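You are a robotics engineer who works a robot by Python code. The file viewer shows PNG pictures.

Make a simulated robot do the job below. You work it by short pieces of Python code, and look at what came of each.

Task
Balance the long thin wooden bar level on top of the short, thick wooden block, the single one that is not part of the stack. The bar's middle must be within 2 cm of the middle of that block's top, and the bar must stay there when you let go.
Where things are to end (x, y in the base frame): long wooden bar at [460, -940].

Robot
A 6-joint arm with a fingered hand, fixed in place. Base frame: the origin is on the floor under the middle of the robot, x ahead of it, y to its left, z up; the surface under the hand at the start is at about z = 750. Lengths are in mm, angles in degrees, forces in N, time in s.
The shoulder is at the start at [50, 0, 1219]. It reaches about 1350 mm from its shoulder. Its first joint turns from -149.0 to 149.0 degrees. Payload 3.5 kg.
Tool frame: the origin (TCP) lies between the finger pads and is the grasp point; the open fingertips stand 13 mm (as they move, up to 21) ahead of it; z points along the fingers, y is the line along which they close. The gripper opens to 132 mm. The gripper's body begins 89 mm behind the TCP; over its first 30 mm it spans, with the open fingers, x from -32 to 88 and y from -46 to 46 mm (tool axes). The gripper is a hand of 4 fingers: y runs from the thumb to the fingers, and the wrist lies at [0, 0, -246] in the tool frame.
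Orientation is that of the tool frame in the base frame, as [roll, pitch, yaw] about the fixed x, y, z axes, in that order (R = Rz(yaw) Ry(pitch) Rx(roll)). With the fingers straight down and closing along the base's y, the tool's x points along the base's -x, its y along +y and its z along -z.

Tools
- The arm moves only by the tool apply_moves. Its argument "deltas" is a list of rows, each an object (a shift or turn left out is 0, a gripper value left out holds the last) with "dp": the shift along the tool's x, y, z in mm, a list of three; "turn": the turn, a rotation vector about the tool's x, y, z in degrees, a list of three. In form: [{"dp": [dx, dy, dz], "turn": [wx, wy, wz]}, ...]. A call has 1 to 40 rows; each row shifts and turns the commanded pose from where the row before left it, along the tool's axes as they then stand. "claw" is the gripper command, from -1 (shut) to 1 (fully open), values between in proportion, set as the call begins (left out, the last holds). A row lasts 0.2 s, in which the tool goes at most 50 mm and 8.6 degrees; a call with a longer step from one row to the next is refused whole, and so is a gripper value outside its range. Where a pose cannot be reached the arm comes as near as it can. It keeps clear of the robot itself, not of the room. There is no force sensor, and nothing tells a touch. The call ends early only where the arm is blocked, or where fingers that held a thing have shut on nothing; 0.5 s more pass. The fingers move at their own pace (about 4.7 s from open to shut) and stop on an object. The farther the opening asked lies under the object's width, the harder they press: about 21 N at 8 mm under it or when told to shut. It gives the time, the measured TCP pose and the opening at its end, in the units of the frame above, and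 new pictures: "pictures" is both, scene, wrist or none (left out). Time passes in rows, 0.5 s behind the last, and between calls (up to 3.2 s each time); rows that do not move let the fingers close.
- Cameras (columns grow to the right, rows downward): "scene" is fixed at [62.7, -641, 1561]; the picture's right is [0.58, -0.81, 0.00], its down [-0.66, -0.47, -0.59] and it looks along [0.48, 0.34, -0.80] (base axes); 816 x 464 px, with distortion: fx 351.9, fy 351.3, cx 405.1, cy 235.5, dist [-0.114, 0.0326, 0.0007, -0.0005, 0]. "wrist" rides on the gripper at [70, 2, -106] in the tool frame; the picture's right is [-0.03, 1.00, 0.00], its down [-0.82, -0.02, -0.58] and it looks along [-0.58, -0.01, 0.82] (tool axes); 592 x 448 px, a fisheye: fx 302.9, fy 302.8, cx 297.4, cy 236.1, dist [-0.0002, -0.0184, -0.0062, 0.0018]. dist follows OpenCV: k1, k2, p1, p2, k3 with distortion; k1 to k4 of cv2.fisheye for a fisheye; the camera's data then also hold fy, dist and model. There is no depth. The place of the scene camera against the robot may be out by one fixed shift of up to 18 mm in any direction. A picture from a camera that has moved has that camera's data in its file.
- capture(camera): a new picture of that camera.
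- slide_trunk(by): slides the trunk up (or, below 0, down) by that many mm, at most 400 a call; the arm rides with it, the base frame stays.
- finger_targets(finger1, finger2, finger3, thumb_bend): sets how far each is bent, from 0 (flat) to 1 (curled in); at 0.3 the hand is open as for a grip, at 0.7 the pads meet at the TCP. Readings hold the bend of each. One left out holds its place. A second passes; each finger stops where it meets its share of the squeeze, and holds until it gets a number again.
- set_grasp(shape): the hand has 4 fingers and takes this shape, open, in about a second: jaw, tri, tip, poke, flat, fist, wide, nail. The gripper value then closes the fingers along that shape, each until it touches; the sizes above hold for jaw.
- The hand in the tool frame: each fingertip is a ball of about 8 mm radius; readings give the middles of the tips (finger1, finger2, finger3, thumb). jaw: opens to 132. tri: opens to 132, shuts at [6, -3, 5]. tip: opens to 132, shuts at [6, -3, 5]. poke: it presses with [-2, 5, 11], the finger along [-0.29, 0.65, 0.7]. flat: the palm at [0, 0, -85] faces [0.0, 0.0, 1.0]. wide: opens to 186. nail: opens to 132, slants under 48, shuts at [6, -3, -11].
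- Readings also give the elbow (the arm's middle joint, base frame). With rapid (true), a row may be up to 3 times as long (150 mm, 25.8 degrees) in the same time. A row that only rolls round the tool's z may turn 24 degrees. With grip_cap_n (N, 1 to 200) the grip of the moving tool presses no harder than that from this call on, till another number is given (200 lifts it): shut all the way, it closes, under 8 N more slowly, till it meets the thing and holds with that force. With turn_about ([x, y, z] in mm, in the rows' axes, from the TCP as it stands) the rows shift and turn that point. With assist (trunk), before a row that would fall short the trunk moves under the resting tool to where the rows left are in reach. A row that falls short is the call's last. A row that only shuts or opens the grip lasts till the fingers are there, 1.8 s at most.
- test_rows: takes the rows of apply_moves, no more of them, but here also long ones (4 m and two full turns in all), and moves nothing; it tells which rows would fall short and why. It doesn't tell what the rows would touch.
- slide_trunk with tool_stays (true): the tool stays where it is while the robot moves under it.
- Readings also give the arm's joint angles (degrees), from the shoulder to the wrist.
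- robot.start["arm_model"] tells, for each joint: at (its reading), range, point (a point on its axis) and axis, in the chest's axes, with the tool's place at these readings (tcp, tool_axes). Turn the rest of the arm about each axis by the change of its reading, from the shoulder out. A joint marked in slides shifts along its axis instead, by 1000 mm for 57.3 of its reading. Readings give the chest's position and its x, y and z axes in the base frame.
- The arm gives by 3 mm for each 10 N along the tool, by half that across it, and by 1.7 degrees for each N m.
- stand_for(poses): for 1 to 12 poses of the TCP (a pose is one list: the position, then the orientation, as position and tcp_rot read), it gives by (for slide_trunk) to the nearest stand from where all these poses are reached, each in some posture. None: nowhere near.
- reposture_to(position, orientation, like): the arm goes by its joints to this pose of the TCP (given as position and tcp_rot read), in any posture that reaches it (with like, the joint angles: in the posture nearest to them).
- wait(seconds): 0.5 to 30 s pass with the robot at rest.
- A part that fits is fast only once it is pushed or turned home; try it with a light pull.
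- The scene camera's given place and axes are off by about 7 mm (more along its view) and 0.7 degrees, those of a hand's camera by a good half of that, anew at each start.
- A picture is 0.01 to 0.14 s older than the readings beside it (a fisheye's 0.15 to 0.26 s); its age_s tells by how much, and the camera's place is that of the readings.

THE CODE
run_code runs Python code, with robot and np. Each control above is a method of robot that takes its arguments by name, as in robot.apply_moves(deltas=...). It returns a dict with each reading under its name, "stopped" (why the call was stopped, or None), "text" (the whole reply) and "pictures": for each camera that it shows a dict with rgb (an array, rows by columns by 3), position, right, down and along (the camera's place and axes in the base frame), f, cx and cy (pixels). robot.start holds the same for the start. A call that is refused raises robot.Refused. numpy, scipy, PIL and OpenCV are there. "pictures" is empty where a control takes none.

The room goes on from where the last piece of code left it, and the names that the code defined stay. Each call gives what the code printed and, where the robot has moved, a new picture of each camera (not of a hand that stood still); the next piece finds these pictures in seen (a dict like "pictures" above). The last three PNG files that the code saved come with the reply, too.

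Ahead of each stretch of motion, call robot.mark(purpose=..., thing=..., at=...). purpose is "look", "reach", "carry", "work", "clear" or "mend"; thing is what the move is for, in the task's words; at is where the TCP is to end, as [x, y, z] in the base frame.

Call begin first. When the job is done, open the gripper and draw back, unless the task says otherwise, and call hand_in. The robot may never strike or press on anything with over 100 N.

Request:
begin()

```text
The code runs in /workdir/runs/start0.
t: 0.0
position: [955.4, 141.3, 973.2]
tcp_rot: [-180.0, 0.0, 179.9]
grip_width: 132.0
shape: jaw
bend: [0.3, 0.3, 0.3, 0.3]
fingertips: [[17.7, 74.2, 5.0], [-18.0, 73.8, 5.2], [-17.9, -73.1, 4.8], [18.5, -74.5, 5.3]]
joint angles: [-8.9, 0.0, 11.5, 13.4, 0.0, -90.0, -81.1]
elbow: [855.3, 125.6, 1215.5]
trunk travel left (down, up): [-884.0, 86.0]
chest position: [0.5, 0.2, 1219.4]
chest axes: [[1.0, 0.0, 0.0], [0.0, 1.0, 0.0], [0.0, 0.0, 1.0]]
at 0 s; pictures: scene, wrist
```

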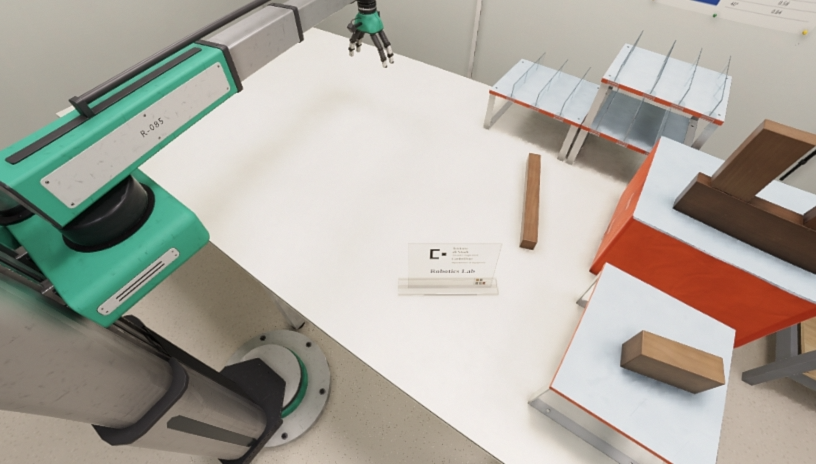

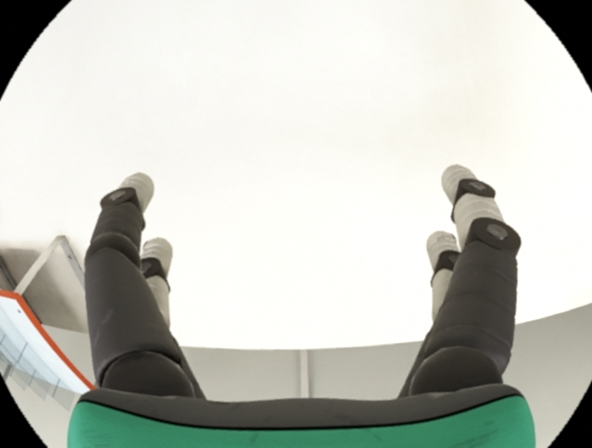

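```python
import cv2, json
from PIL import Image
S=robot.start
print(S.keys())
print(S['text'])
print(S['arm_model'])
for k,p in S['pictures'].items():
    print(k,{a:b for a,b in p.items() if a!='rgb'})
im=S['pictures']['scene']['rgb']
Image.fromarray(im).resize((1632,928),Image.LANCZOS).save('s.png')
def crop(im,x0,y0,x1,y1,s,name):
    c=Image.fromarray(im[y0:y1,x0:x1]).resize(((x1-x0)*s,(y1-y0)*s),Image.BICUBIC); c.save(name)
crop(im,490,135,580,265,8,'bar.png')
crop(im,600,310,750,410,8,'blk.png')
```

```text
dict_keys(['stopped', 'text', 't', 'position', 'tcp_rot', 'grip_width', 'shape', 'bend', 'fingertips', 'joint angles', 'elbow', 'trunk travel left (down, up)', 'chest position', 'chest axes', 'pictures', 'arm_model'])
t: 0.0
position: [955.4, 141.3, 973.2]
tcp_rot: [-180.0, 0.0, 179.9]
grip_width: 132.0
shape: jaw
bend: [0.3, 0.3, 0.3, 0.3]
fingertips: [[17.7, 74.2, 5.0], [-18.0, 73.8, 5.2], [-17.9, -73.1, 4.8], [18.5, -74.5, 5.3]]
joint angles: [-8.9, 0.0, 11.5, 13.4, 0.0, -90.0, -81.1]
elbow: [855.3, 125.6, 1215.5]
trunk travel left (down, up): [-884.0, 86.0]
chest position: [0.5, 0.2, 1219.4]
chest axes: [[1.0, 0.0, 0.0], [0.0, 1.0, 0.0], [0.0, 0.0, 1.0]]
{'at': [-8.88, 0.01, 11.53, 13.41, 0.0, -90.0, -81.12], 'range': [[-147.0, 147.0], [0.0, 0.0], [0.0, 18.0], [0.0, 18.0], [-164.0, 164.0], [-115.0, 115.0], [-172.0, 172.0]], 'point': [[50.0, 0.0, -110.0], [50.0, 0.0, 0.0], [604.6, 86.7, 0.0], [855.5, 125.9, 0.0], [855.5, 125.9, 0.0], [954.3, 141.3, 0.0], [954.3, 141.3, -65.0]], 'axis': [[0.0, 0.0, -1.0], [0.0, 0.0, 0.0], [0.988, 0.1544, 0.0], [0.988, 0.1544, 0.0], [0.988, 0.1544, 0.0], [0.1544, -0.988, 0.0], [0.0, -0.0001, -1.0]], 'slides': [False, False, True, True, False, False, False], 'tcp': [954.3, 141.3, -246.3], 'tool_axes': [[-1.0, 0.0, 0.0], [0.0,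 1.0, -0.0001], [0.0, -0.0001, -1.0]]}
scene {'position': array([  62.7, -641. , 1561. ]), 'right': array([ 0.5794, -0.815 ,  0.    ]), 'down': array([-0.6559, -0.4663, -0.5936]), 'along': array([ 0.4838,  0.344 , -0.8048]), 'f': 351.9, 'cx': 405.1, 'cy': 235.5, 'fy': 351.3, 'dist': array([-0.114 ,  0.0326,  0.0007, -0.0005,  0.    ]), 'model': 'radial', 'age_s': 0.082}
wrist {'position': array([ 884.1,  142.3, 1078.9]), 'right': array([ 2.540e-02,  9.997e-01, -3.000e-04]), 'down': array([ 0.8157, -0.0206,  0.5782]), 'along': array([ 0.578 , -0.0149, -0.8159]), 'f': 302.9, 'cx': 297.4, 'cy': 236.1, 'fy': 302.8, 'dist': array([-0.0002, -0.0184, -0.0062,  0.0018]), 'model': 'fisheye', 'age_s': 0.159}
at 0 s; pictures: s.png, bar.png, blk.png
```

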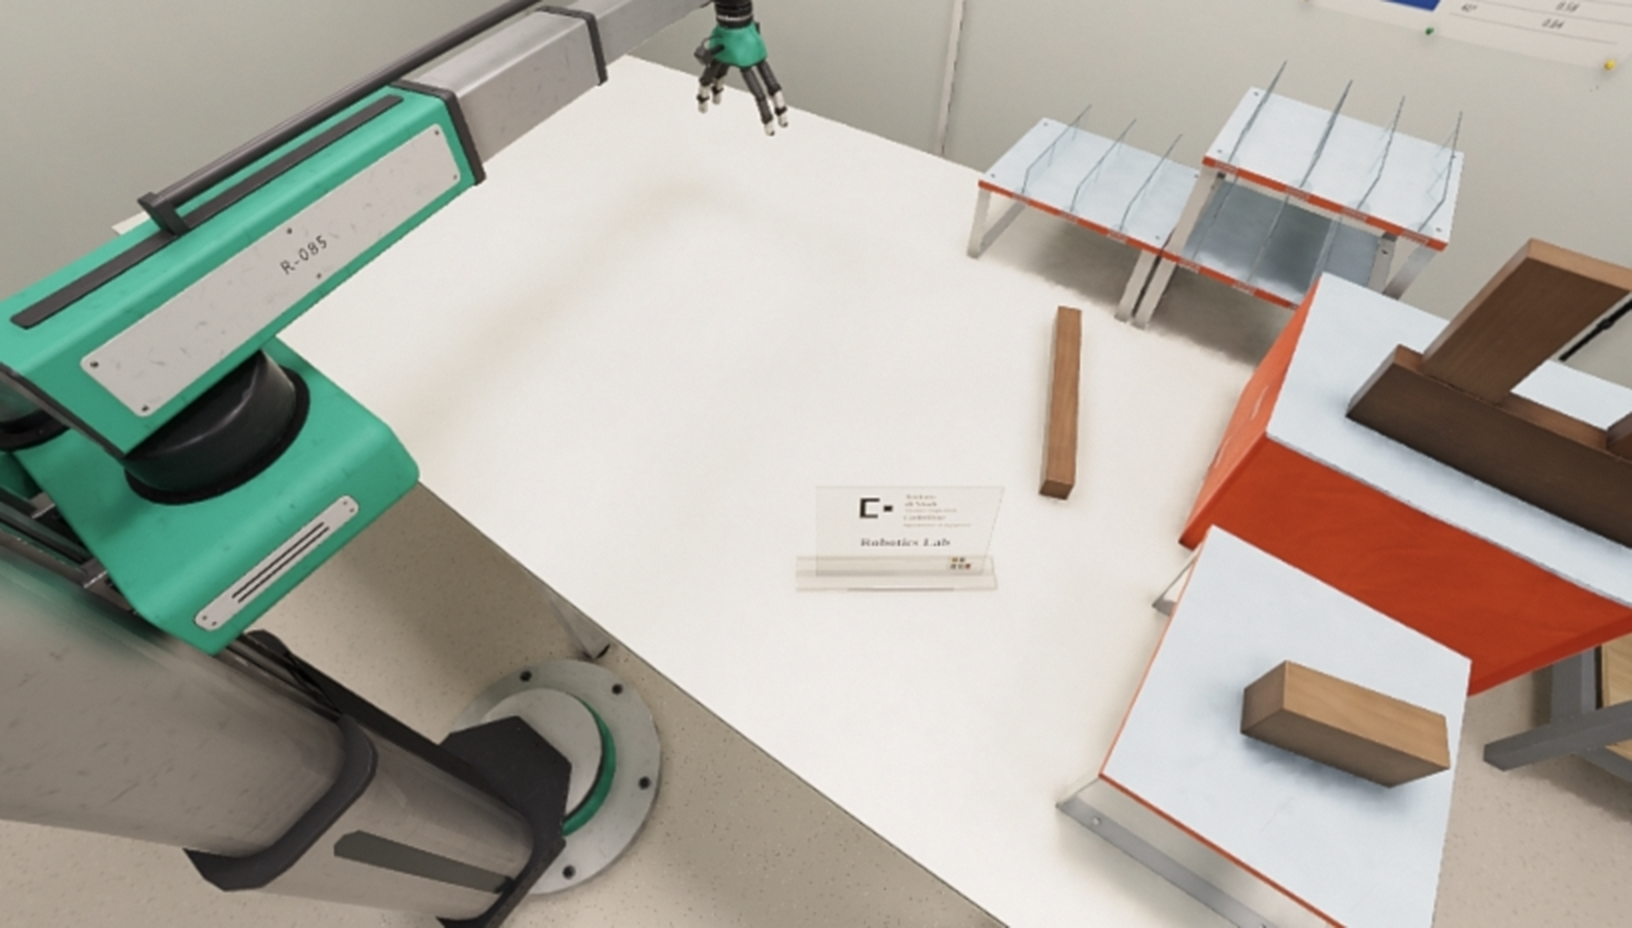

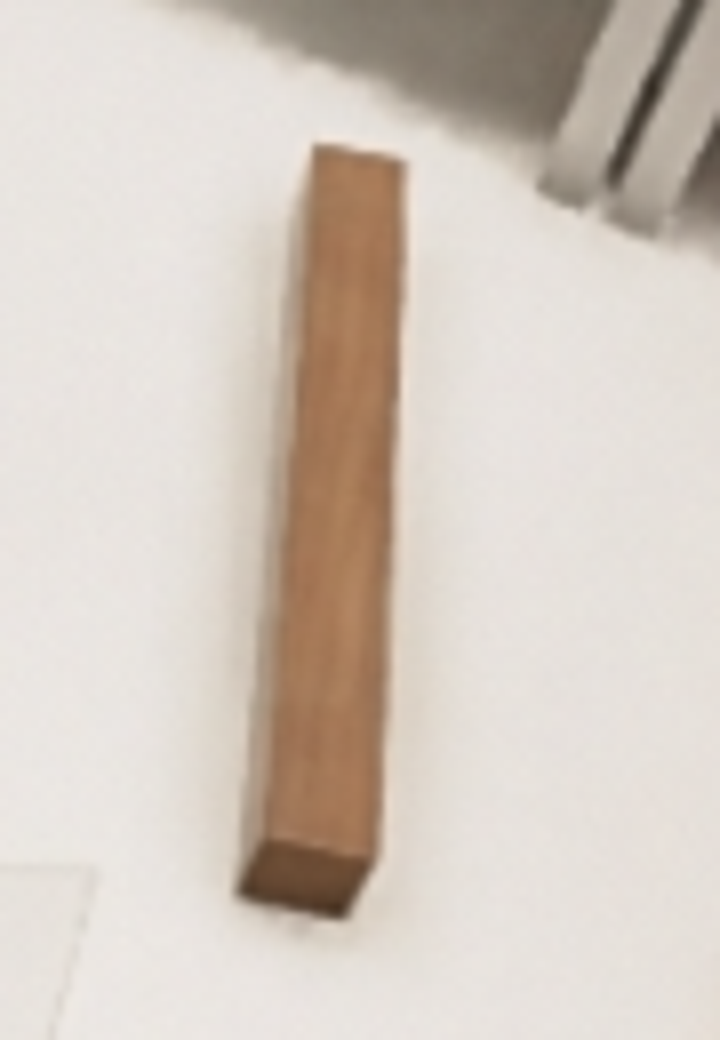

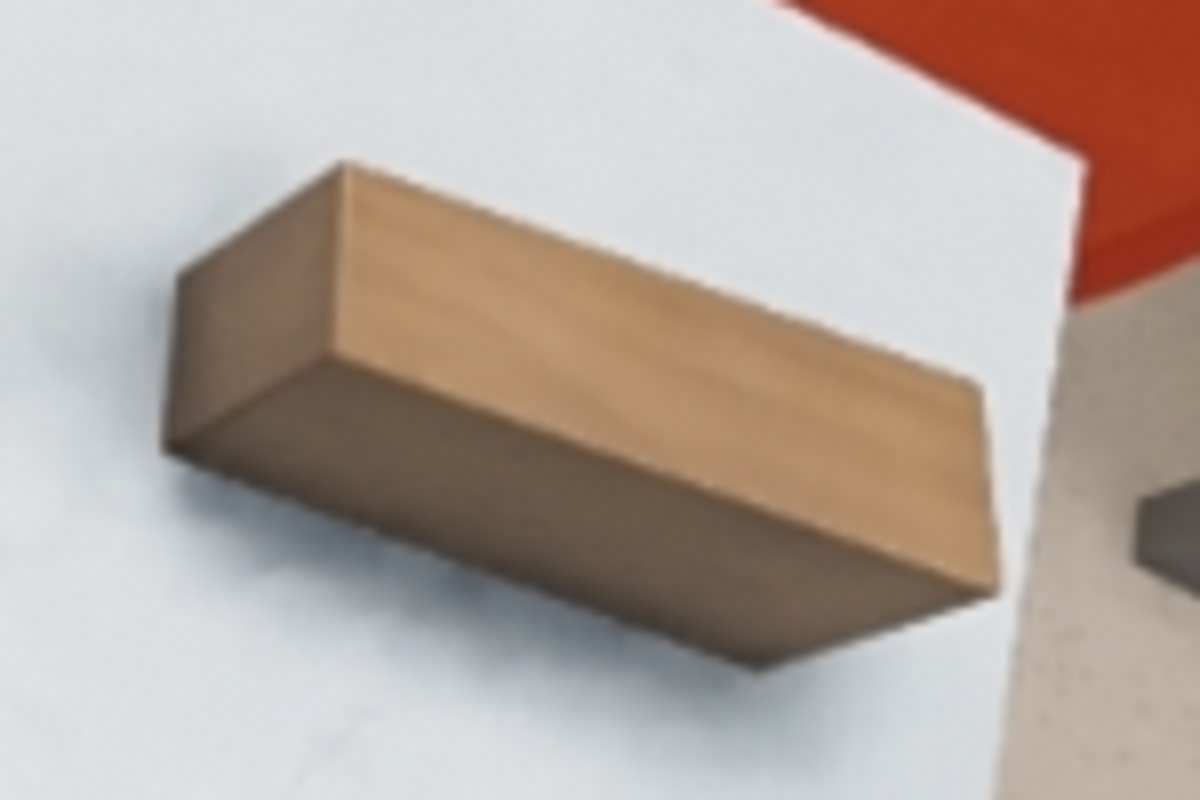

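```python
from scipy.spatial.transform import Rotation as Rot
from scipy.optimize import least_squares
def ray(p,uv):
    K=np.array([[p['f'],0,p['cx']],[0,p['fy'],p['cy']],[0,0,1]])
    pts=np.array(uv,float).reshape(-1,1,2)
    if p['model']=='fisheye': n=cv2.fisheye.undistortPoints(pts,K,np.array(p['dist']).reshape(4,1))
    else: n=cv2.undistortPointsIter(pts,K,np.array(p['dist']),None,None,(3,100,1e-9))
    n=n.reshape(-1,2)
    d=n[:,:1]*p['right']+n[:,1:]*p['down']+p['along']
    return d/np.linalg.norm(d,axis=1,keepdims=True)
def onz(p,uv,z):
    d=ray(p,uv); t=(z-p['position'][2])/d[:,2]
    return p['position']+d*t[:,None]
def proj(p,X):
    X=np.array(X,float).reshape(-1,3)-p['position']
    c=np.stack([X@p['right'],X@p['down'],X@p['along']],1)
    K=np.array([[p['f'],0,p['cx']],[0,p['fy'],p['cy']],[0,0,1]])
    if p['model']=='fisheye':
        r=np.hypot(c[:,0],c[:,1]); th=np.arctan2(r,c[:,2]); k=p['dist']
        td=th*(1+k[0]*th**2+k[1]*th**4+k[2]*th**6+k[3]*th**8)
        return np.stack([p['cx']+p['f']*td*c[:,0]/r,p['cy']+p['fy']*td*c[:,1]/r],1)
    return cv2.projectPoints(c,np.zeros(3),np.zeros(3),K,np.array(p['dist']))[0].reshape(-1,2)
np.set_printoptions(precision=1,suppress=True)
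sc=S['pictures']['scene']
def cu(pts,x0,y0,s): return (np.array(pts,float)+0.5)/s-0.5+[x0,y0]
bt=cu([[314,145],[407,160],[378,855],[268,838]],490,135,8)
bb=cu([[236,895],[346,918]],490,135,8)
print('bar bottom',onz(sc,bb,750))
for z in (770,775,780,785): print(z,onz(sc,bt,z))
kt=cu([[345,161],[982,386],[999,594],[333,353]],600,310,8)
kb=cu([[178,275],[163,449],[759,672]],600,310,8)
for z in (850,880,900,920,950,980,1000): 
    a=onz(sc,kt,z);print(z,a.mean(0),a.tolist(),'\n',onz(sc,kb,z))
# fingertips
R0=Rot.from_euler('xyz',S['tcp_rot'],degrees=True).as_matrix()
print(proj(sc,np.array(S['fingertips'])@R0.T+S['position']))
crop(im,335,0,415,80,10,'hand.png')
crop(im,510,240,816,464,4,'riser.png')
crop(im,580,90,816,330,4,'stack.png')
```

```text
bar bottom [[ 706.  -579.9  750. ]
 [ 719.8 -616.6  750. ]]
770 [[1078.5 -445.4  770. ]
 [1094.3 -482.7  770. ]
 [ 735.4 -615.9  770. ]
 [ 719.3 -580.5  770. ]]
775 [[1072.1 -446.7  775. ]
 [1087.7 -483.7  775. ]
 [ 731.2 -616.   775. ]
 [ 715.2 -580.9  775. ]]
780 [[1065.7 -447.9  780. ]
 [1081.2 -484.7  780. ]
 [ 726.9 -616.2  780. ]
 [ 711.  -581.3  780. ]]
785 [[1059.2 -449.1  785. ]
 [1074.7 -485.7  785. ]
 [ 722.7 -616.3  785. ]
 [ 706.9 -581.7  785. ]]
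850 [  572.7 -1002.7   850. ] [[583.2209408293819, -912.572172923059, 850.0], [619.2014789255928, -1081.7277606570456, 850.0], [562.1101620007254, -1092.6084382072104, 850.0], [526.2755898500837, -923.6952739032456, 850.0]] 
 [[  523.7  -881.    850. ]
 [  474.9  -891.3   850. ]
 [  505.5 -1041.    850. ]]
880 [ 551.2 -987.4  880. ] [[561.2580319336273, -901.1134314495122, 880.0], [595.7204038654412, -1063.1316526124444, 880.0], [541.0380032665175, -1073.553229844037, 880.0], [506.715438379616, -911.7672032744166, 880.0]] 
 [[  504.3  -870.9   880. ]
 [  457.5  -880.7   880. ]
 [  486.8 -1024.1   880. ]]
900 [ 536.8 -977.2  900. ] [[546.616092669791, -893.4742704671476, 900.0], [580.0663538253401, -1050.734247249377, 900.0], [526.9898974437124, -1060.8497576019213, 900.0], [493.6753373993042, -903.8151561885306, 900.0]] 
 [[  491.3  -864.1   900. ]
 [  445.9  -873.7   900. ]
 [  474.4 -1012.9   900. ]]
920 [ 522.5 -967.   920. ] [[531.9741534059547, -885.8351094847831, 920.0], [564.412303785239, -1038.3368418863097, 920.0], [512.9417916209071, -1048.146285359806, 920.0], [480.63523641899246, -895.8631091026447, 920.0]] 
 [[  478.3  -857.4   920. ]
 [  434.3  -866.6   920. ]
 [  461.9 -1001.6   920. ]]
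950 [ 501.  -951.8  950. ] [[510.01124451020013, -874.3763680112363, 950.0], [540.9312287250874, -1019.7407338417086, 950.0], [491.8696328866993, -1029.0910769966324, 950.0], [461.07508494852476, -883.9350384738158, 950.0]] 
 [[ 458.9 -847.2  950. ]
 [ 416.9 -856.1  950. ]
 [ 443.2 -984.7  950. ]]
980 [ 479.5 -936.5  980. ] [[488.0483356144456, -862.9176265376896, 980.0], [517.4501536649358, -1001.1446257971074, 980.0], [470.7974741524914, -1010.0358686334589, 980.0], [441.5149334780571, -872.0069678449869, 980.0]] 
 [[ 439.4 -837.1  980. ]
 [ 399.5 -845.5  980. ]
 [ 424.6 -967.9  980. ]]
1000 [ 465.1 -926.4 1000. ] [[473.40639635060927, -855.278465555325, 1000.0], [501.7961036248347, -988.7472204340402, 1000.0], [456.7493683296862, -997.3323963913433, 1000.0], [428.4748324977453, -864.0549207591009, 1000.0]] 
 [[ 426.5 -830.4 1000. ]
 [ 387.9 -838.5 1000. ]
 [ 412.1 -956.6 1000. ]]
[[350.6  58.6]
 [357.3  54.8]
 [390.2  66. ]
 [383.9  70.6]]
at 0 s; pictures: hand.png, riser.png, stack.png
```

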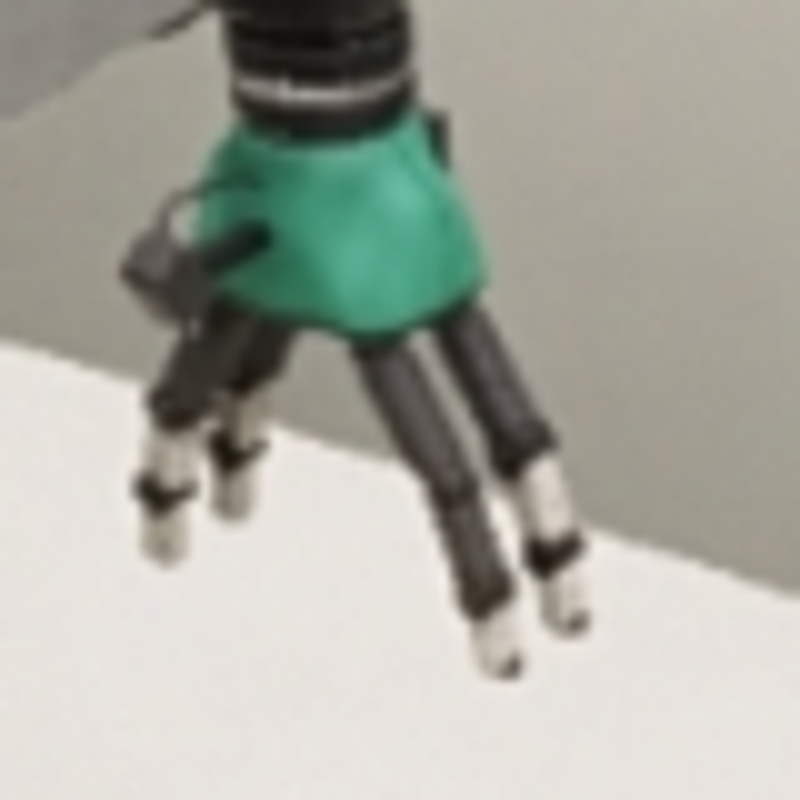

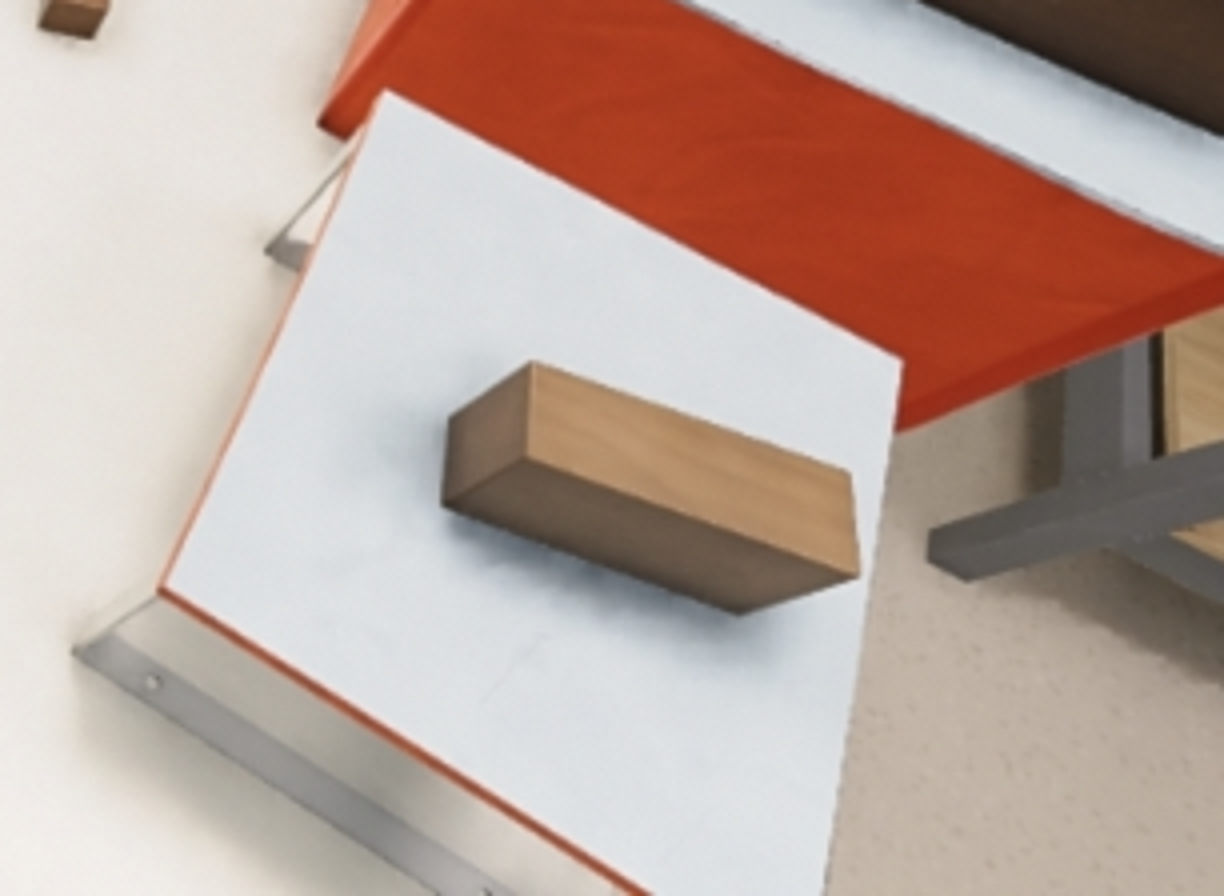

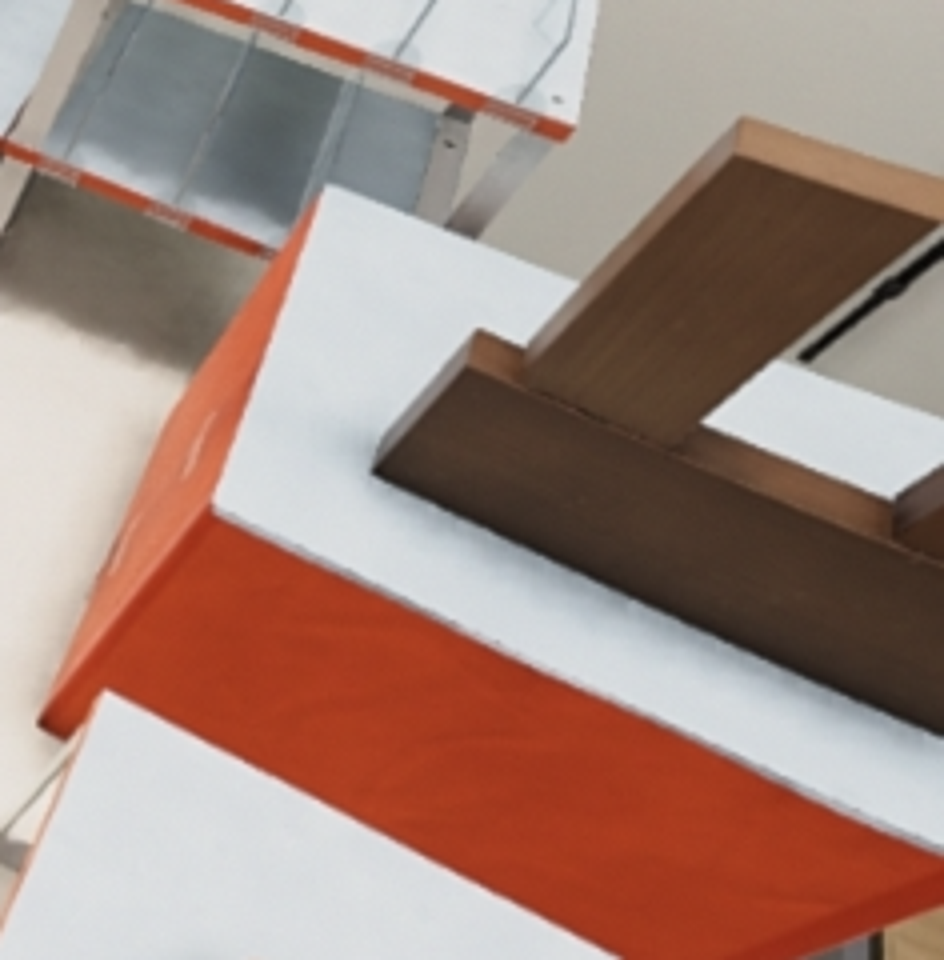

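```python
def vert(p,uvb,uvt,zb):
    B=onz(p,[uvb],zb)[0]; d=ray(p,[uvt])[0]; o=p['position']
    t=((B-o)[:2]@d[:2])/(d[:2]@d[:2]); return B,o+t*d
r=lambda *a: cu([a],510,240,4)[0]
q=lambda *a: cu([a],580,90,4)[0]
h=lambda *a: cu([a],0,0,2)[0]
print('riser',vert(sc,r(73,650),r(161,588),750),vert(sc,r(264,251),r(386,90),750))
print('red',vert(sc,q(38,722),q(214,508),750))
B,T=vert(sc,q(38,722),q(214,508),750); zr=T[2]
print(onz(sc,[q(214,508),q(327,185),q(940,850),q(940,410)],zr))
print('stack',vert(sc,q(373,470),q(466,364),zr))
z2=vert(sc,q(373,470),q(466,364),zr)[1][2]
print(vert(sc,q(524,385),q(735,153),z2), onz(sc,[q(940,735)],zr))
print('sign',onz(sc,[h(797,589),h(996,588),h(797,558)],750),vert(sc,h(816,575),h(816,487),755),vert(sc,h(985,575),h(1004,487),755))
print('shelf',vert(sc,h(972,256),h(981,182),750),vert(sc,h(1122,320),h(1160,248),750),vert(sc,h(1140,326),h(1206,158),750))
for z in (900,930): print(onz(sc,[r(161,588),r(386,90),r(903,360)],z))
for zb in (900,930): print(vert(sc,kb[0],kt[0],zb),vert(sc,kb[1],kt[3],zb),vert(sc,kb[2],kt[2],zb))
print(vert(sc,bb[0],bt[3],750),vert(sc,bb[1],bt[2],750))
print(robot.test_rows(deltas=[{'dp':[60,-670,0],'turn':[0,0,-20]},{'dp':[0,0,100]},{'dp':[0,0,100]}])['text'])
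print(robot.stand_for(poses=[[890,-530,770,180,0,-160],[460,-940,1060,180,0,-160]]))
```

```text
riser (array([ 336.8, -775.1,  750. ]), array([ 337.1, -774.6,  891.4])) (array([ 630.4, -777.4,  750. ]), array([ 632. , -770.3,  936.6]))
red (array([ 747.3, -775.7,  750. ]), array([ 746.7, -778.4,  984.5]))
[[  746.7  -778.4   984.5]
 [ 1110.1  -778.9   984.5]
 [  743.1 -1143.    984.5]
 [ 1120.3 -1157.4   984.5]]
stack (array([ 836.4, -853.2,  984.5]), array([ 836.5, -853. , 1070.8]))
(array([ 839.5, -882.9, 1070.8]), array([ 840.6, -879.3, 1216.4])) [[  824.4 -1146.    984.5]]
sign [[ 387.8 -388.4  750. ]
 [ 536.4 -597.2  750. ]
 [ 424.5 -361.7  750. ]] (array([ 416.1, -398.1,  755. ]), array([ 415.5, -397.1,  951.9])) (array([ 542.1, -577. ,  755. ]), array([ 539.1, -559.5,  942.3]))
shelf (array([1141.1, -249. ,  750. ]), array([1137.4, -239. ,  904.2])) (array([1138.9, -548.7,  750. ]), array([1139.6, -557.8,  906.6])) (array([1143.5, -580.7,  750. ]), array([1142.5, -565.8, 1064.4]))
[[  333.5  -772.9   900. ]
 [  665.3  -777.9   900. ]
 [  662.8 -1068.1   900. ]]
[[  321.3  -766.9   930. ]
 [  638.   -771.6   930. ]
 [  635.5 -1048.7   930. ]]
(array([ 491.3, -864.1,  900. ]), array([ 491.1, -864.5,  975.8])) (array([ 445.9, -873.7,  900. ]), array([ 445.4, -874.4,  974. ])) (array([  474.4, -1012.9,   900. ]), array([  474.2, -1013.1,   975.2]))
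(array([ 471.8, -854. ,  930. ]), array([ 471.6, -854.4, 1002.4])) (array([ 428.5, -863.1,  930. ]), array([ 428.1, -863.8, 1000.6])) (array([ 455.7, -996. ,  930. ]), array([ 455.5, -996.2, 1001.8]))
(array([ 706. , -579.9,  750. ]), array([ 706.2, -581.7,  785.9])) (array([ 719.8, -616.6,  750. ]), array([ 719.8, -616.4,  788.3]))
would fall short: row 1, 2, 3 (row 1: the arm can't take that pose from this posture; short by 13.0 mm and 0.0 degrees; the last pose is in reach with the trunk moved by -200.0 mm; with assist the robot looks for a place from which the rows are in reach)
fingertips at the last pose, as now bent (base frame): [[852.0, -465.0, 768.0], [886.0, -453.0, 768.0], [936.0, -592.0, 768.0], [903.0, -604.0, 768.0]]
{'stopped': None, 'text': 'by: None', 'by': None, 'pictures': {}}
at 0 s; pictures: scene, wrist
```

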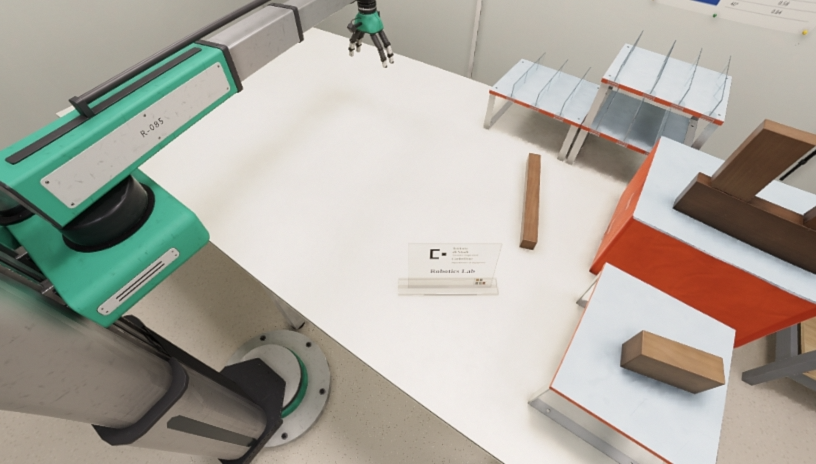

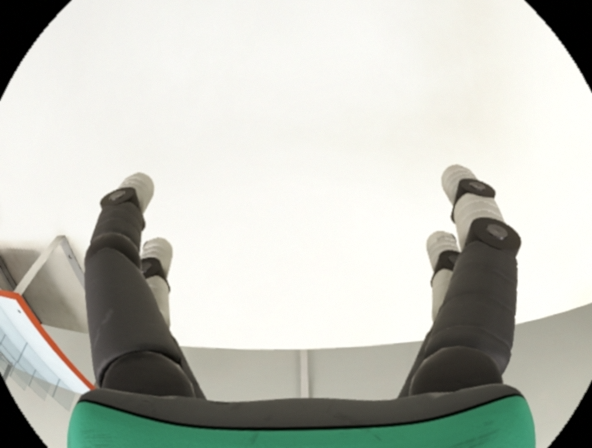

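```python
for d in ([{'dp':[60,-670,0],'turn':[0,0,-20]}],[{'dp':[60,-670,0]}],[{'dp':[0,-100,0]}],[{'dp':[0,0,10]}],[{'dp':[0,0,30]}],[{'dp':[0,0,60]}],[{'dp':[0,0,-30]}],[{'dp':[0,0,-60]}],[{'dp':[3,-33.5,0]}]*20):
    print(d[0],len(d),robot.test_rows(deltas=d)['text'],'\n')
for P in ([890,-530,770,180,0,-160],[890,-530,973,180,0,-160],[460,-940,1055,180,0,102],[460,-940,1005,180,0,102]):
    print(P,robot.stand_for(poses=[P])['text'])
print('table edge',onz(sc,[h(418,485),h(1005,925),h(628,56),h(115,228)],750))
```

```text
{'dp': [60, -670, 0], 'turn': [0, 0, -20]} 1 would fall short: row 1 (row 1: the arm can't take that pose from this posture; short by 13.0 mm and 0.0 degrees; another posture of the arm reaches the last pose; with assist the robot looks for a place from which the rows are in reach)
fingertips at the last pose, as now bent (base frame): [[852.0, -465.0, 968.0], [886.0, -453.0, 968.0], [936.0, -592.0, 968.0], [903.0, -604.0, 968.0]] 

{'dp': [60, -670, 0]} 1 would fall short: row 1 (row 1: the arm can't take that pose from this posture; short by 13.0 mm and 0.0 degrees; another posture of the arm reaches the last pose; with assist the robot looks for a place from which the rows are in reach)
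fingertips at the last pose, as now bent (base frame): [[876.0, -455.0, 968.0], [912.0, -455.0, 968.0], [912.0, -603.0, 968.0], [876.0, -603.0, 968.0]] 

{'dp': [0, -100, 0]} 1 every row is in reach
fingertips at the last pose, as now bent (base frame): [[936.0, 115.0, 968.0], [972.0, 115.0, 968.0], [972.0, -33.0, 968.0], [936.0, -33.0, 968.0]] 

{'dp': [0, 0, 10]} 1 would fall short: row 1 (row 1: the arm can't take that pose from this posture; short by 10.0 mm and 0.0 degrees; no clear posture reaches the last pose from here; with assist the robot looks for a place from which the rows are in reach)
fingertips at the last pose, as now bent (base frame): [[936.0, 215.0, 958.0], [972.0, 215.0, 958.0], [972.0, 67.0, 958.0], [936.0, 67.0, 958.0]] 

{'dp': [0, 0, 30]} 1 would fall short: row 1 (row 1: the arm can't take that pose from this posture; short by 29.0 mm and 0.0 degrees; no clear posture reaches the last pose from here; with assist the robot looks for a place from which the rows are in reach)
fingertips at the last pose, as now bent (base frame): [[936.0, 215.0, 938.0], [972.0, 215.0, 938.0], [972.0, 67.0, 938.0], [936.0, 67.0, 938.0]] 

{'dp': [0, 0, 60]} 1 would fall short: row 1 (row 1: the arm can't take that pose from this posture; short by 59.0 mm and 0.0 degrees; no clear posture reaches the last pose from here; with assist the robot looks for a place from which the rows are in reach)
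fingertips at the last pose, as now bent (base frame): [[936.0, 215.0, 908.0], [972.0, 215.0, 908.0], [972.0, 67.0, 908.0], [936.0, 67.0, 908.0]] 

{'dp': [0, 0, -30]} 1 would fall short: row 1 (row 1: the arm can't take that pose from this posture; short by 31.0 mm and 0.0 degrees; no clear posture reaches the last pose from here; with assist the robot looks for a place from which the rows are in reach)
fingertips at the last pose, as now bent (base frame): [[936.0, 215.0, 998.0], [972.0, 215.0, 998.0], [972.0, 67.0, 998.0], [936.0, 67.0, 998.0]] 

{'dp': [0, 0, -60]} 1 would fall short: row 1 (row 1: the arm can't take that pose from this posture; short by 61.0 mm and 0.0 degrees; no clear posture reaches the last pose from here; with assist the robot looks for a place from which the rows are in reach)
fingertips at the last pose, as now bent (base frame): [[936.0, 215.0, 1028.0], [972.0, 215.0, 1028.0], [972.0, 67.0, 1028.0], [936.0, 67.0, 1028.0]] 

{'dp': [3, -33.5, 0]} 20 would fall short: row 16 (row 16: the arm can't take that pose from this posture; short by 22.0 mm and 0.0 degrees; another posture of the arm reaches the last pose; with assist the robot looks for a place from which the rows are in reach)
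fingertips at the last pose, as now bent (base frame): [[876.0, -455.0, 968.0], [912.0, -455.0, 968.0], [912.0, -603.0, 968.0], [876.0, -603.0, 968.0]] 

[890, -530, 770, 180, 0, -160] by: None
[890, -530, 973, 180, 0, -160] by: 0.0
[460, -940, 1055, 180, 0, 102] by: None
[460, -940, 1005, 180, 0, 102] by: None
table edge [[ 198.2  159.   750. ]
 [ 201.2 -782.5  750. ]
 [1424.4  946.7  750. ]
 [ 208.6 1341.3  750. ]]
at 0 s; pictures: scene, wrist
```

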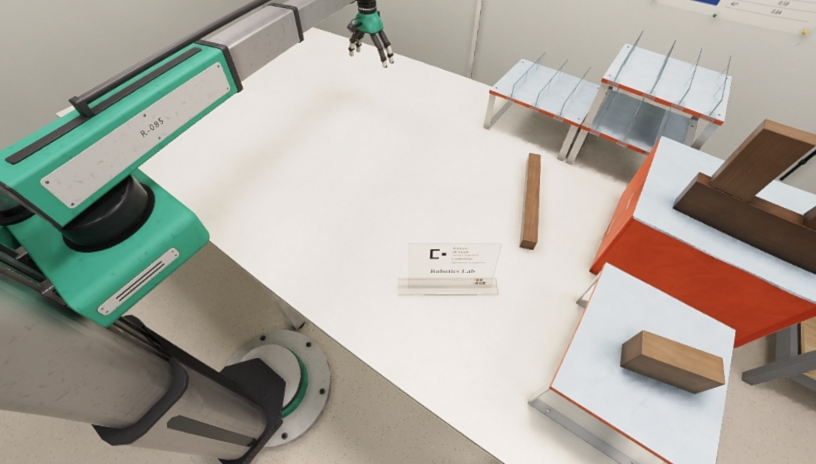

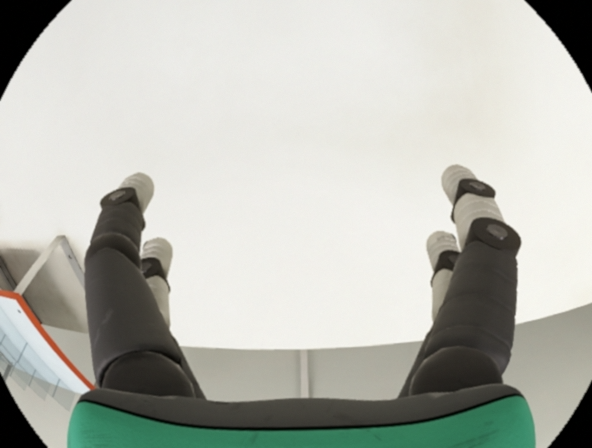

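```python
def Rof(yaw): return Rot.from_euler('xyz',[180,0,yaw],degrees=True).as_matrix()
def rows_from(path):
    # path: list of (x,y,yaw), tool straight down
    out=[]
    for a,b in zip(path[:-1],path[1:]):
        dp=Rof(a[2]).T@np.array([b[0]-a[0],b[1]-a[1],0])
        out.append({'dp':[float(dp[0]),float(dp[1]),0.0],'turn':[0,0,float(-(b[2]-a[2]))]})
    return out
def ease(n):
    s=np.linspace(0,1,n+1); return 3*s**2-2*s**3
def line(a,b,n):
    a=np.array(a,float);b=np.array(b,float); return [a+(b-a)*s for s in ease(n)]
for n in (21,22,24):
    rows=rows_from(line([954.3,141.3,180],[885,-490,200.5],n))
    print(n,max(np.linalg.norm(r_['dp']) for r_ in rows),robot.test_rows(deltas=rows)['text'])
```

```text
21 45.329444393728316 would fall short: row 14 (row 14: the arm can't take that pose from this posture; short by 11.0 mm and 0.0 degrees; another posture of the arm reaches the last pose; with assist the robot looks for a place from which the rows are in reach)
fingertips at the last pose, as now bent (base frame): [[842.0, -427.0, 968.0], [876.0, -414.0, 968.0], [928.0, -553.0, 968.0], [894.0, -566.0, 968.0]]
22 43.18245651523365 would fall short: row 14 (row 14: the arm can't take that pose from this posture; short by 11.0 mm and 0.0 degrees; another posture of the arm reaches the last pose; with assist the robot looks for a place from which the rows are in reach)
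fingertips at the last pose, as now bent (base frame): [[842.0, -427.0, 968.0], [876.0, -415.0, 968.0], [928.0, -553.0, 968.0], [894.0, -566.0, 968.0]]
24 39.601383752470575 would fall short: row 16, 20 (row 16: the arm can't take that pose from this posture; short by 35.0 mm and 1.0 degrees; another posture of the arm reaches the last pose; with assist the robot looks for a place from which the rows are in reach)
fingertips at the last pose, as now bent (base frame): [[842.0, -427.0, 968.0], [876.0, -414.0, 968.0], [927.0, -553.0, 968.0], [894.0, -566.0, 968.0]]
at 0 s; pictures: scene, wrist
```

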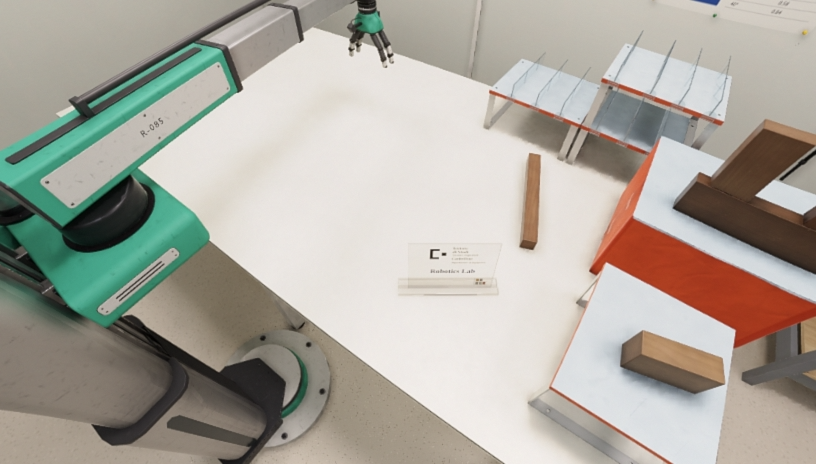

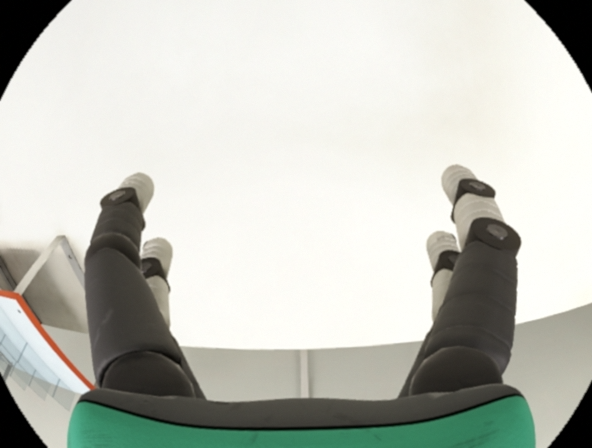

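```python
def T(rows): return robot.test_rows(deltas=rows)['text'].split('\n')[0][:130]
for n in (21,21,20,23,25,26,28,30,34,40):
    rows=rows_from(line([954.3,141.3,180],[885,-490,200.5],n))
    print(n,T(rows))
def arc(a,b,n):
    c=np.array([50,0.]);A=np.array(a[:2])-c;B=np.array(b[:2])-c
    ra,rb=np.linalg.norm(A),np.linalg.norm(B);ta,tb=np.arctan2(A[1],A[0]),np.arctan2(B[1],B[0])
    return [np.array([50+(ra+(rb-ra)*s)*np.cos(ta+(tb-ta)*s),(ra+(rb-ra)*s)*np.sin(ta+(tb-ta)*s),a[2]+(b[2]-a[2])*s]) for s in ease(n)]
for n in (21,22,24,28):
    print('arc',n,T(rows_from(arc([954.3,141.3,180],[885,-490,200.5],n))))
```

```text
21 would fall short: row 14 (row 14: the arm can't take that pose from this posture; short by 11.0 mm and 0.0 degrees; another postur
21 would fall short: row 14 (row 14: the arm can't take that pose from this posture; short by 11.0 mm and 0.0 degrees; another postur
20 would fall short: row 14 (row 14: the arm can't take that pose from this posture; short by 11.0 mm and 0.0 degrees; another postur
23 would fall short: row 14 (row 14: the arm can't take that pose from this posture; short by 11.0 mm and 0.0 degrees; another postur
25 would fall short: row 16, 20 (row 16: the arm can't take that pose from this posture; short by 35.0 mm and 1.0 degrees; another po
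26 would fall short: row 16, 20 (row 16: the arm can't take that pose from this posture; short by 23.0 mm and 1.0 degrees; another po
28 would fall short: row 16, 28 (row 16: the arm can't take that pose from this posture; short by 22.0 mm and 1.0 degrees; another po
30 would fall short: row 16, 28 (row 16: the arm can't take that pose from this posture; short by 21.0 mm and 1.0 degrees; another po
34 would fall short: row 16, 33 (row 16: the arm can't take that pose from this posture; short by 9.0 mm and 0.0 degrees; another pos
40 would fall short: row 16 (row 16: the arm can't take that pose from this posture; short by 11.0 mm and 0.0 degrees; another postur
arc 21 would fall short: row 14 (row 14: the arm can't take that pose from this posture; short by 12.0 mm and 0.0 degrees; another postur
arc 22 would fall short: row 14 (row 14: the arm can't take that pose from this posture; short by 11.0 mm and 0.0 degrees; another postur
arc 24 would fall short: row 14 (row 14: the arm can't take that pose from this posture; short by 11.0 mm and 0.0 degrees; another postur
arc 28 would fall short: row 16, 28 (row 16: the arm can't take that pose from this posture; short by 22.0 mm and 1.0 degrees; another po
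at 0 s; pictures: scene, wrist
```

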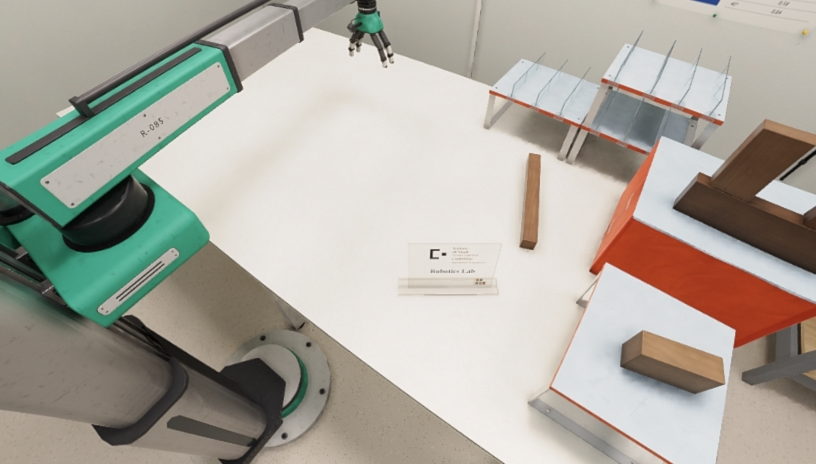

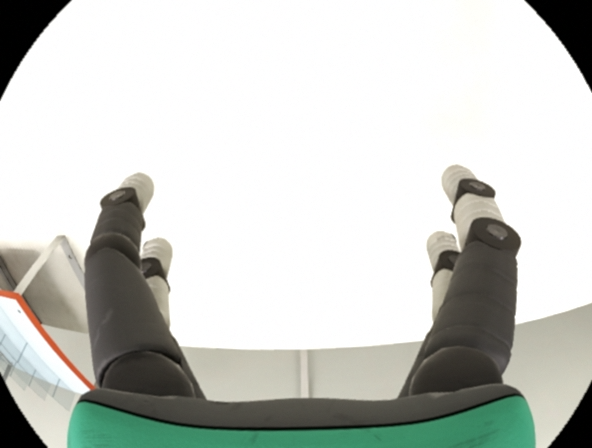

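```python
for dz in (-0.5,0.2,0.4,0.5,0.6,0.8,1.0,1.3):
    rows=rows_from(line([954.3,141.3,180],[885,-490,200.5],21)); rows[0]['dp'][2]=dz
    print(dz,T(rows))
rows=rows_from([np.array([954.3,141.3,180])+s*np.array([-69.3,-631.3,20.5]) for s in np.linspace(0,1,14)]); print(T(rows))
```

```text
-0.5 would fall short: row 14 (row 14: the arm can't take that pose from this posture; short by 22.0 mm and 1.0 degrees; another postur
0.2 would fall short: row 16, 20 (row 16: the arm can't take that pose from this posture; short by 23.0 mm and 1.0 degrees; another po
0.4 would fall short: row 16, 20 (row 16: the arm can't take that pose from this posture; short by 23.0 mm and 1.0 degrees; another po
0.5 would fall short: row 16, 20 (row 16: the arm can't take that pose from this posture; short by 23.0 mm and 1.0 degrees; another po
0.6 would fall short: row 16, 20 (row 16: the arm can't take that pose from this posture; short by 23.0 mm and 1.0 degrees; another po
0.8 would fall short: row 16, 20 (row 16: the arm can't take that pose from this posture; short by 12.0 mm and 0.0 degrees; another po
1.0 would fall short: row 16, 20 (row 16: the arm can't take that pose from this posture; short by 12.0 mm and 0.0 degrees; another po
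1.3 would fall short: row 5, 14 (row 5: the arm can't take that pose from this posture; short by 10.0 mm and 0.0 degrees; another post
every row is in reach
at 0 s; pictures: scene, wrist
```

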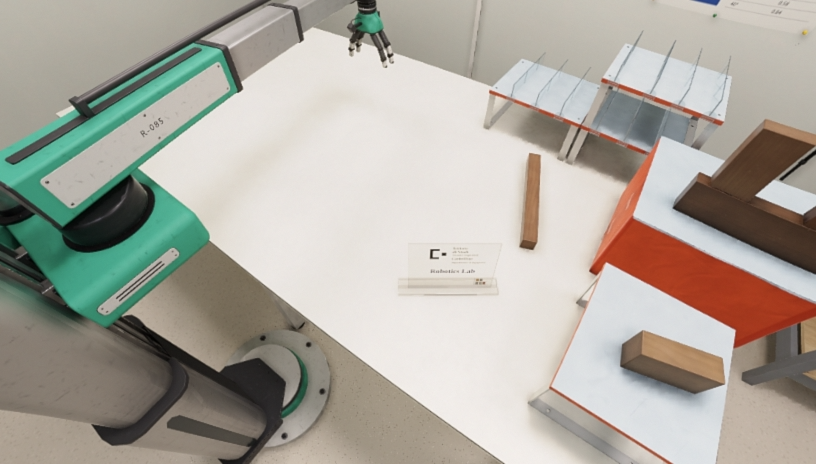

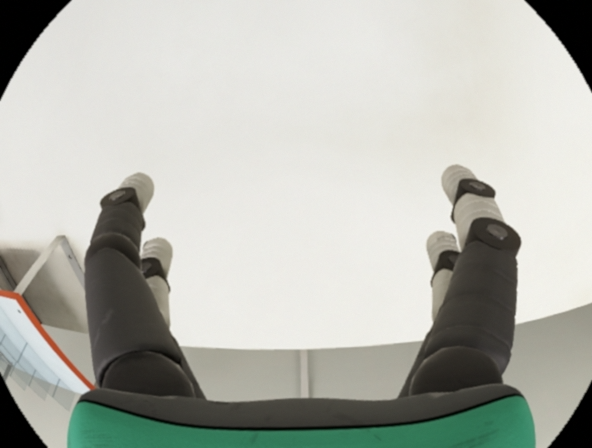

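```python
robot.mark(purpose='reach',thing='long wooden bar',at=[890,-533,780])
r1=robot.apply_moves(deltas=rows,claw=0.25)
print(r1['text'])
```

```text
t: 3.1
position: [886.0, -490.8, 972.5]
tcp_rot: [-179.9, 0.0, -159.6]
grip_width: 80.7
shape: jaw
bend: [0.45, 0.45, 0.45, 0.46]
fingertips: [[18.3, 49.2, 4.4], [-17.9, 49.0, 5.6], [-17.4, -48.8, 5.5], [17.7, -48.8, 4.9]]
joint angles: [30.4, 0.0, 13.3, 14.8, 0.0, -89.9, -140.8]
elbow: [801.5, -440.1, 1219.1]
joints allow a turn about the tool's z of: [310.0, -30.0]
trunk travel left (down, up): [-884.0, 86.0]
chest position: [0.6, 0.4, 1219.4]
chest axes: [[1.0, -0.0001, -0.0001], [0.0001, 1.0, -0.0002], [0.0001, 0.0002, 1.0]]
at 3 s; pictures: scene, wrist
```

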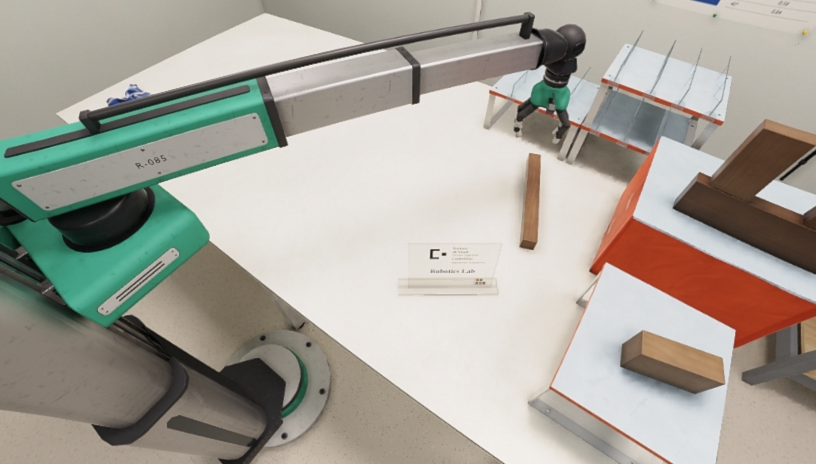

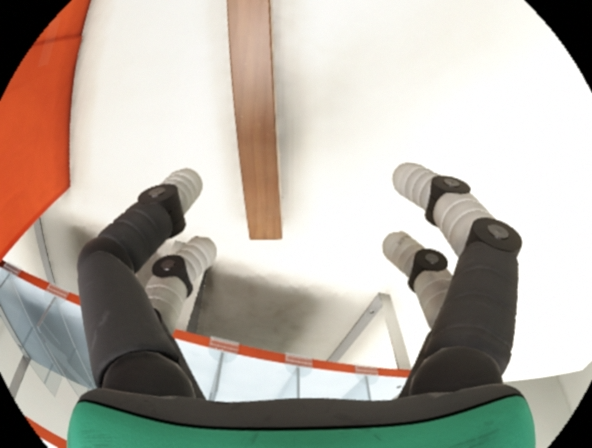

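```python
w1=seen['wrist'];s1=seen['scene']
print({a:b for a,b in w1.items() if a!='rgb'})
crop(w1['rgb'],200,0,320,260,4,'wbar.png')
crop(s1['rgb'],500,70,590,160,10,'hand.png')
Image.fromarray(w1['rgb']).resize((1776,1344),Image.BICUBIC).save('w.png')
def edges_row(img,v,u0,u1):
    b=img[v-1:v+2,u0:u1,2].astype(float).mean(0); g=np.diff(b)
    i=np.argmin(g);j=np.argmax(g)
    def c(i,sg):
        k=np.arange(max(i-2,0),min(i+3,len(g))); w=np.clip(sg*g[k],0,None); return u0+0.5+(k*w).sum()/w.sum()
    return c(i,-1),c(j,1)
E=[(v,)+edges_row(w1['rgb'],v,218,295) for v in range(5,236,23)]
for v,a,b in E:
    P=onz(w1,[[a,v],[b,v]],787); print(v,round(a,1),round(b,1),P[0],P[1],np.linalg.norm(P[0]-P[1]).round(1))
```

```text
{'position': array([ 821. , -512.8, 1078.3]), 'right': array([-0.3,  0.9, -0. ]), 'down': array([0.8, 0.3, 0.6]), 'along': array([ 0.5,  0.2, -0.8]), 'f': 302.9, 'cx': 297.4, 'cy': 236.1, 'fy': 302.8, 'dist': array([-0., -0., -0.,  0.]), 'model': 'fisheye', 'age_s': 0.153}
5 226.3 270.8 [ 795.2 -589.8  787. ] [ 785.6 -550.2  787. ] 40.7
28 227.4 271.6 [ 817.5 -581.5  787. ] [ 807.4 -542.2  787. ] 40.6
51 228.7 272.2 [ 839.3 -573.6  787. ] [ 828.8 -534.6  787. ] 40.4
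74 230.4 273.1 [ 860.8 -565.6  787. ] [ 850.  -526.9  787. ] 40.2
97 232.4 274.2 [ 882.4 -557.5  787. ] [ 871.2 -519.   787. ] 40.1
120 234.7 275.4 [ 904.5 -549.3  787. ] [ 892.9 -511.   787. ] 40.0
143 237.1 276.0 [ 927.2 -540.8  787. ] [ 915.5 -503.2  787. ] 39.3
166 239.6 277.2 [ 951. -532.  787.] [ 939.1 -494.6  787. ] 39.2
189 242.3 278.3 [ 976.4 -522.8  787. ] [ 964.2 -485.6  787. ] 39.1
212 245.5 280.3 [1003.5 -512.5  787. ] [ 991.  -475.1  787. ] 39.5
235 248.5 281.7 [1033.3 -501.6  787. ] [1020.5 -464.3  787. ] 39.5
at 3 s; pictures: wbar.png, hand.png, w.png
```

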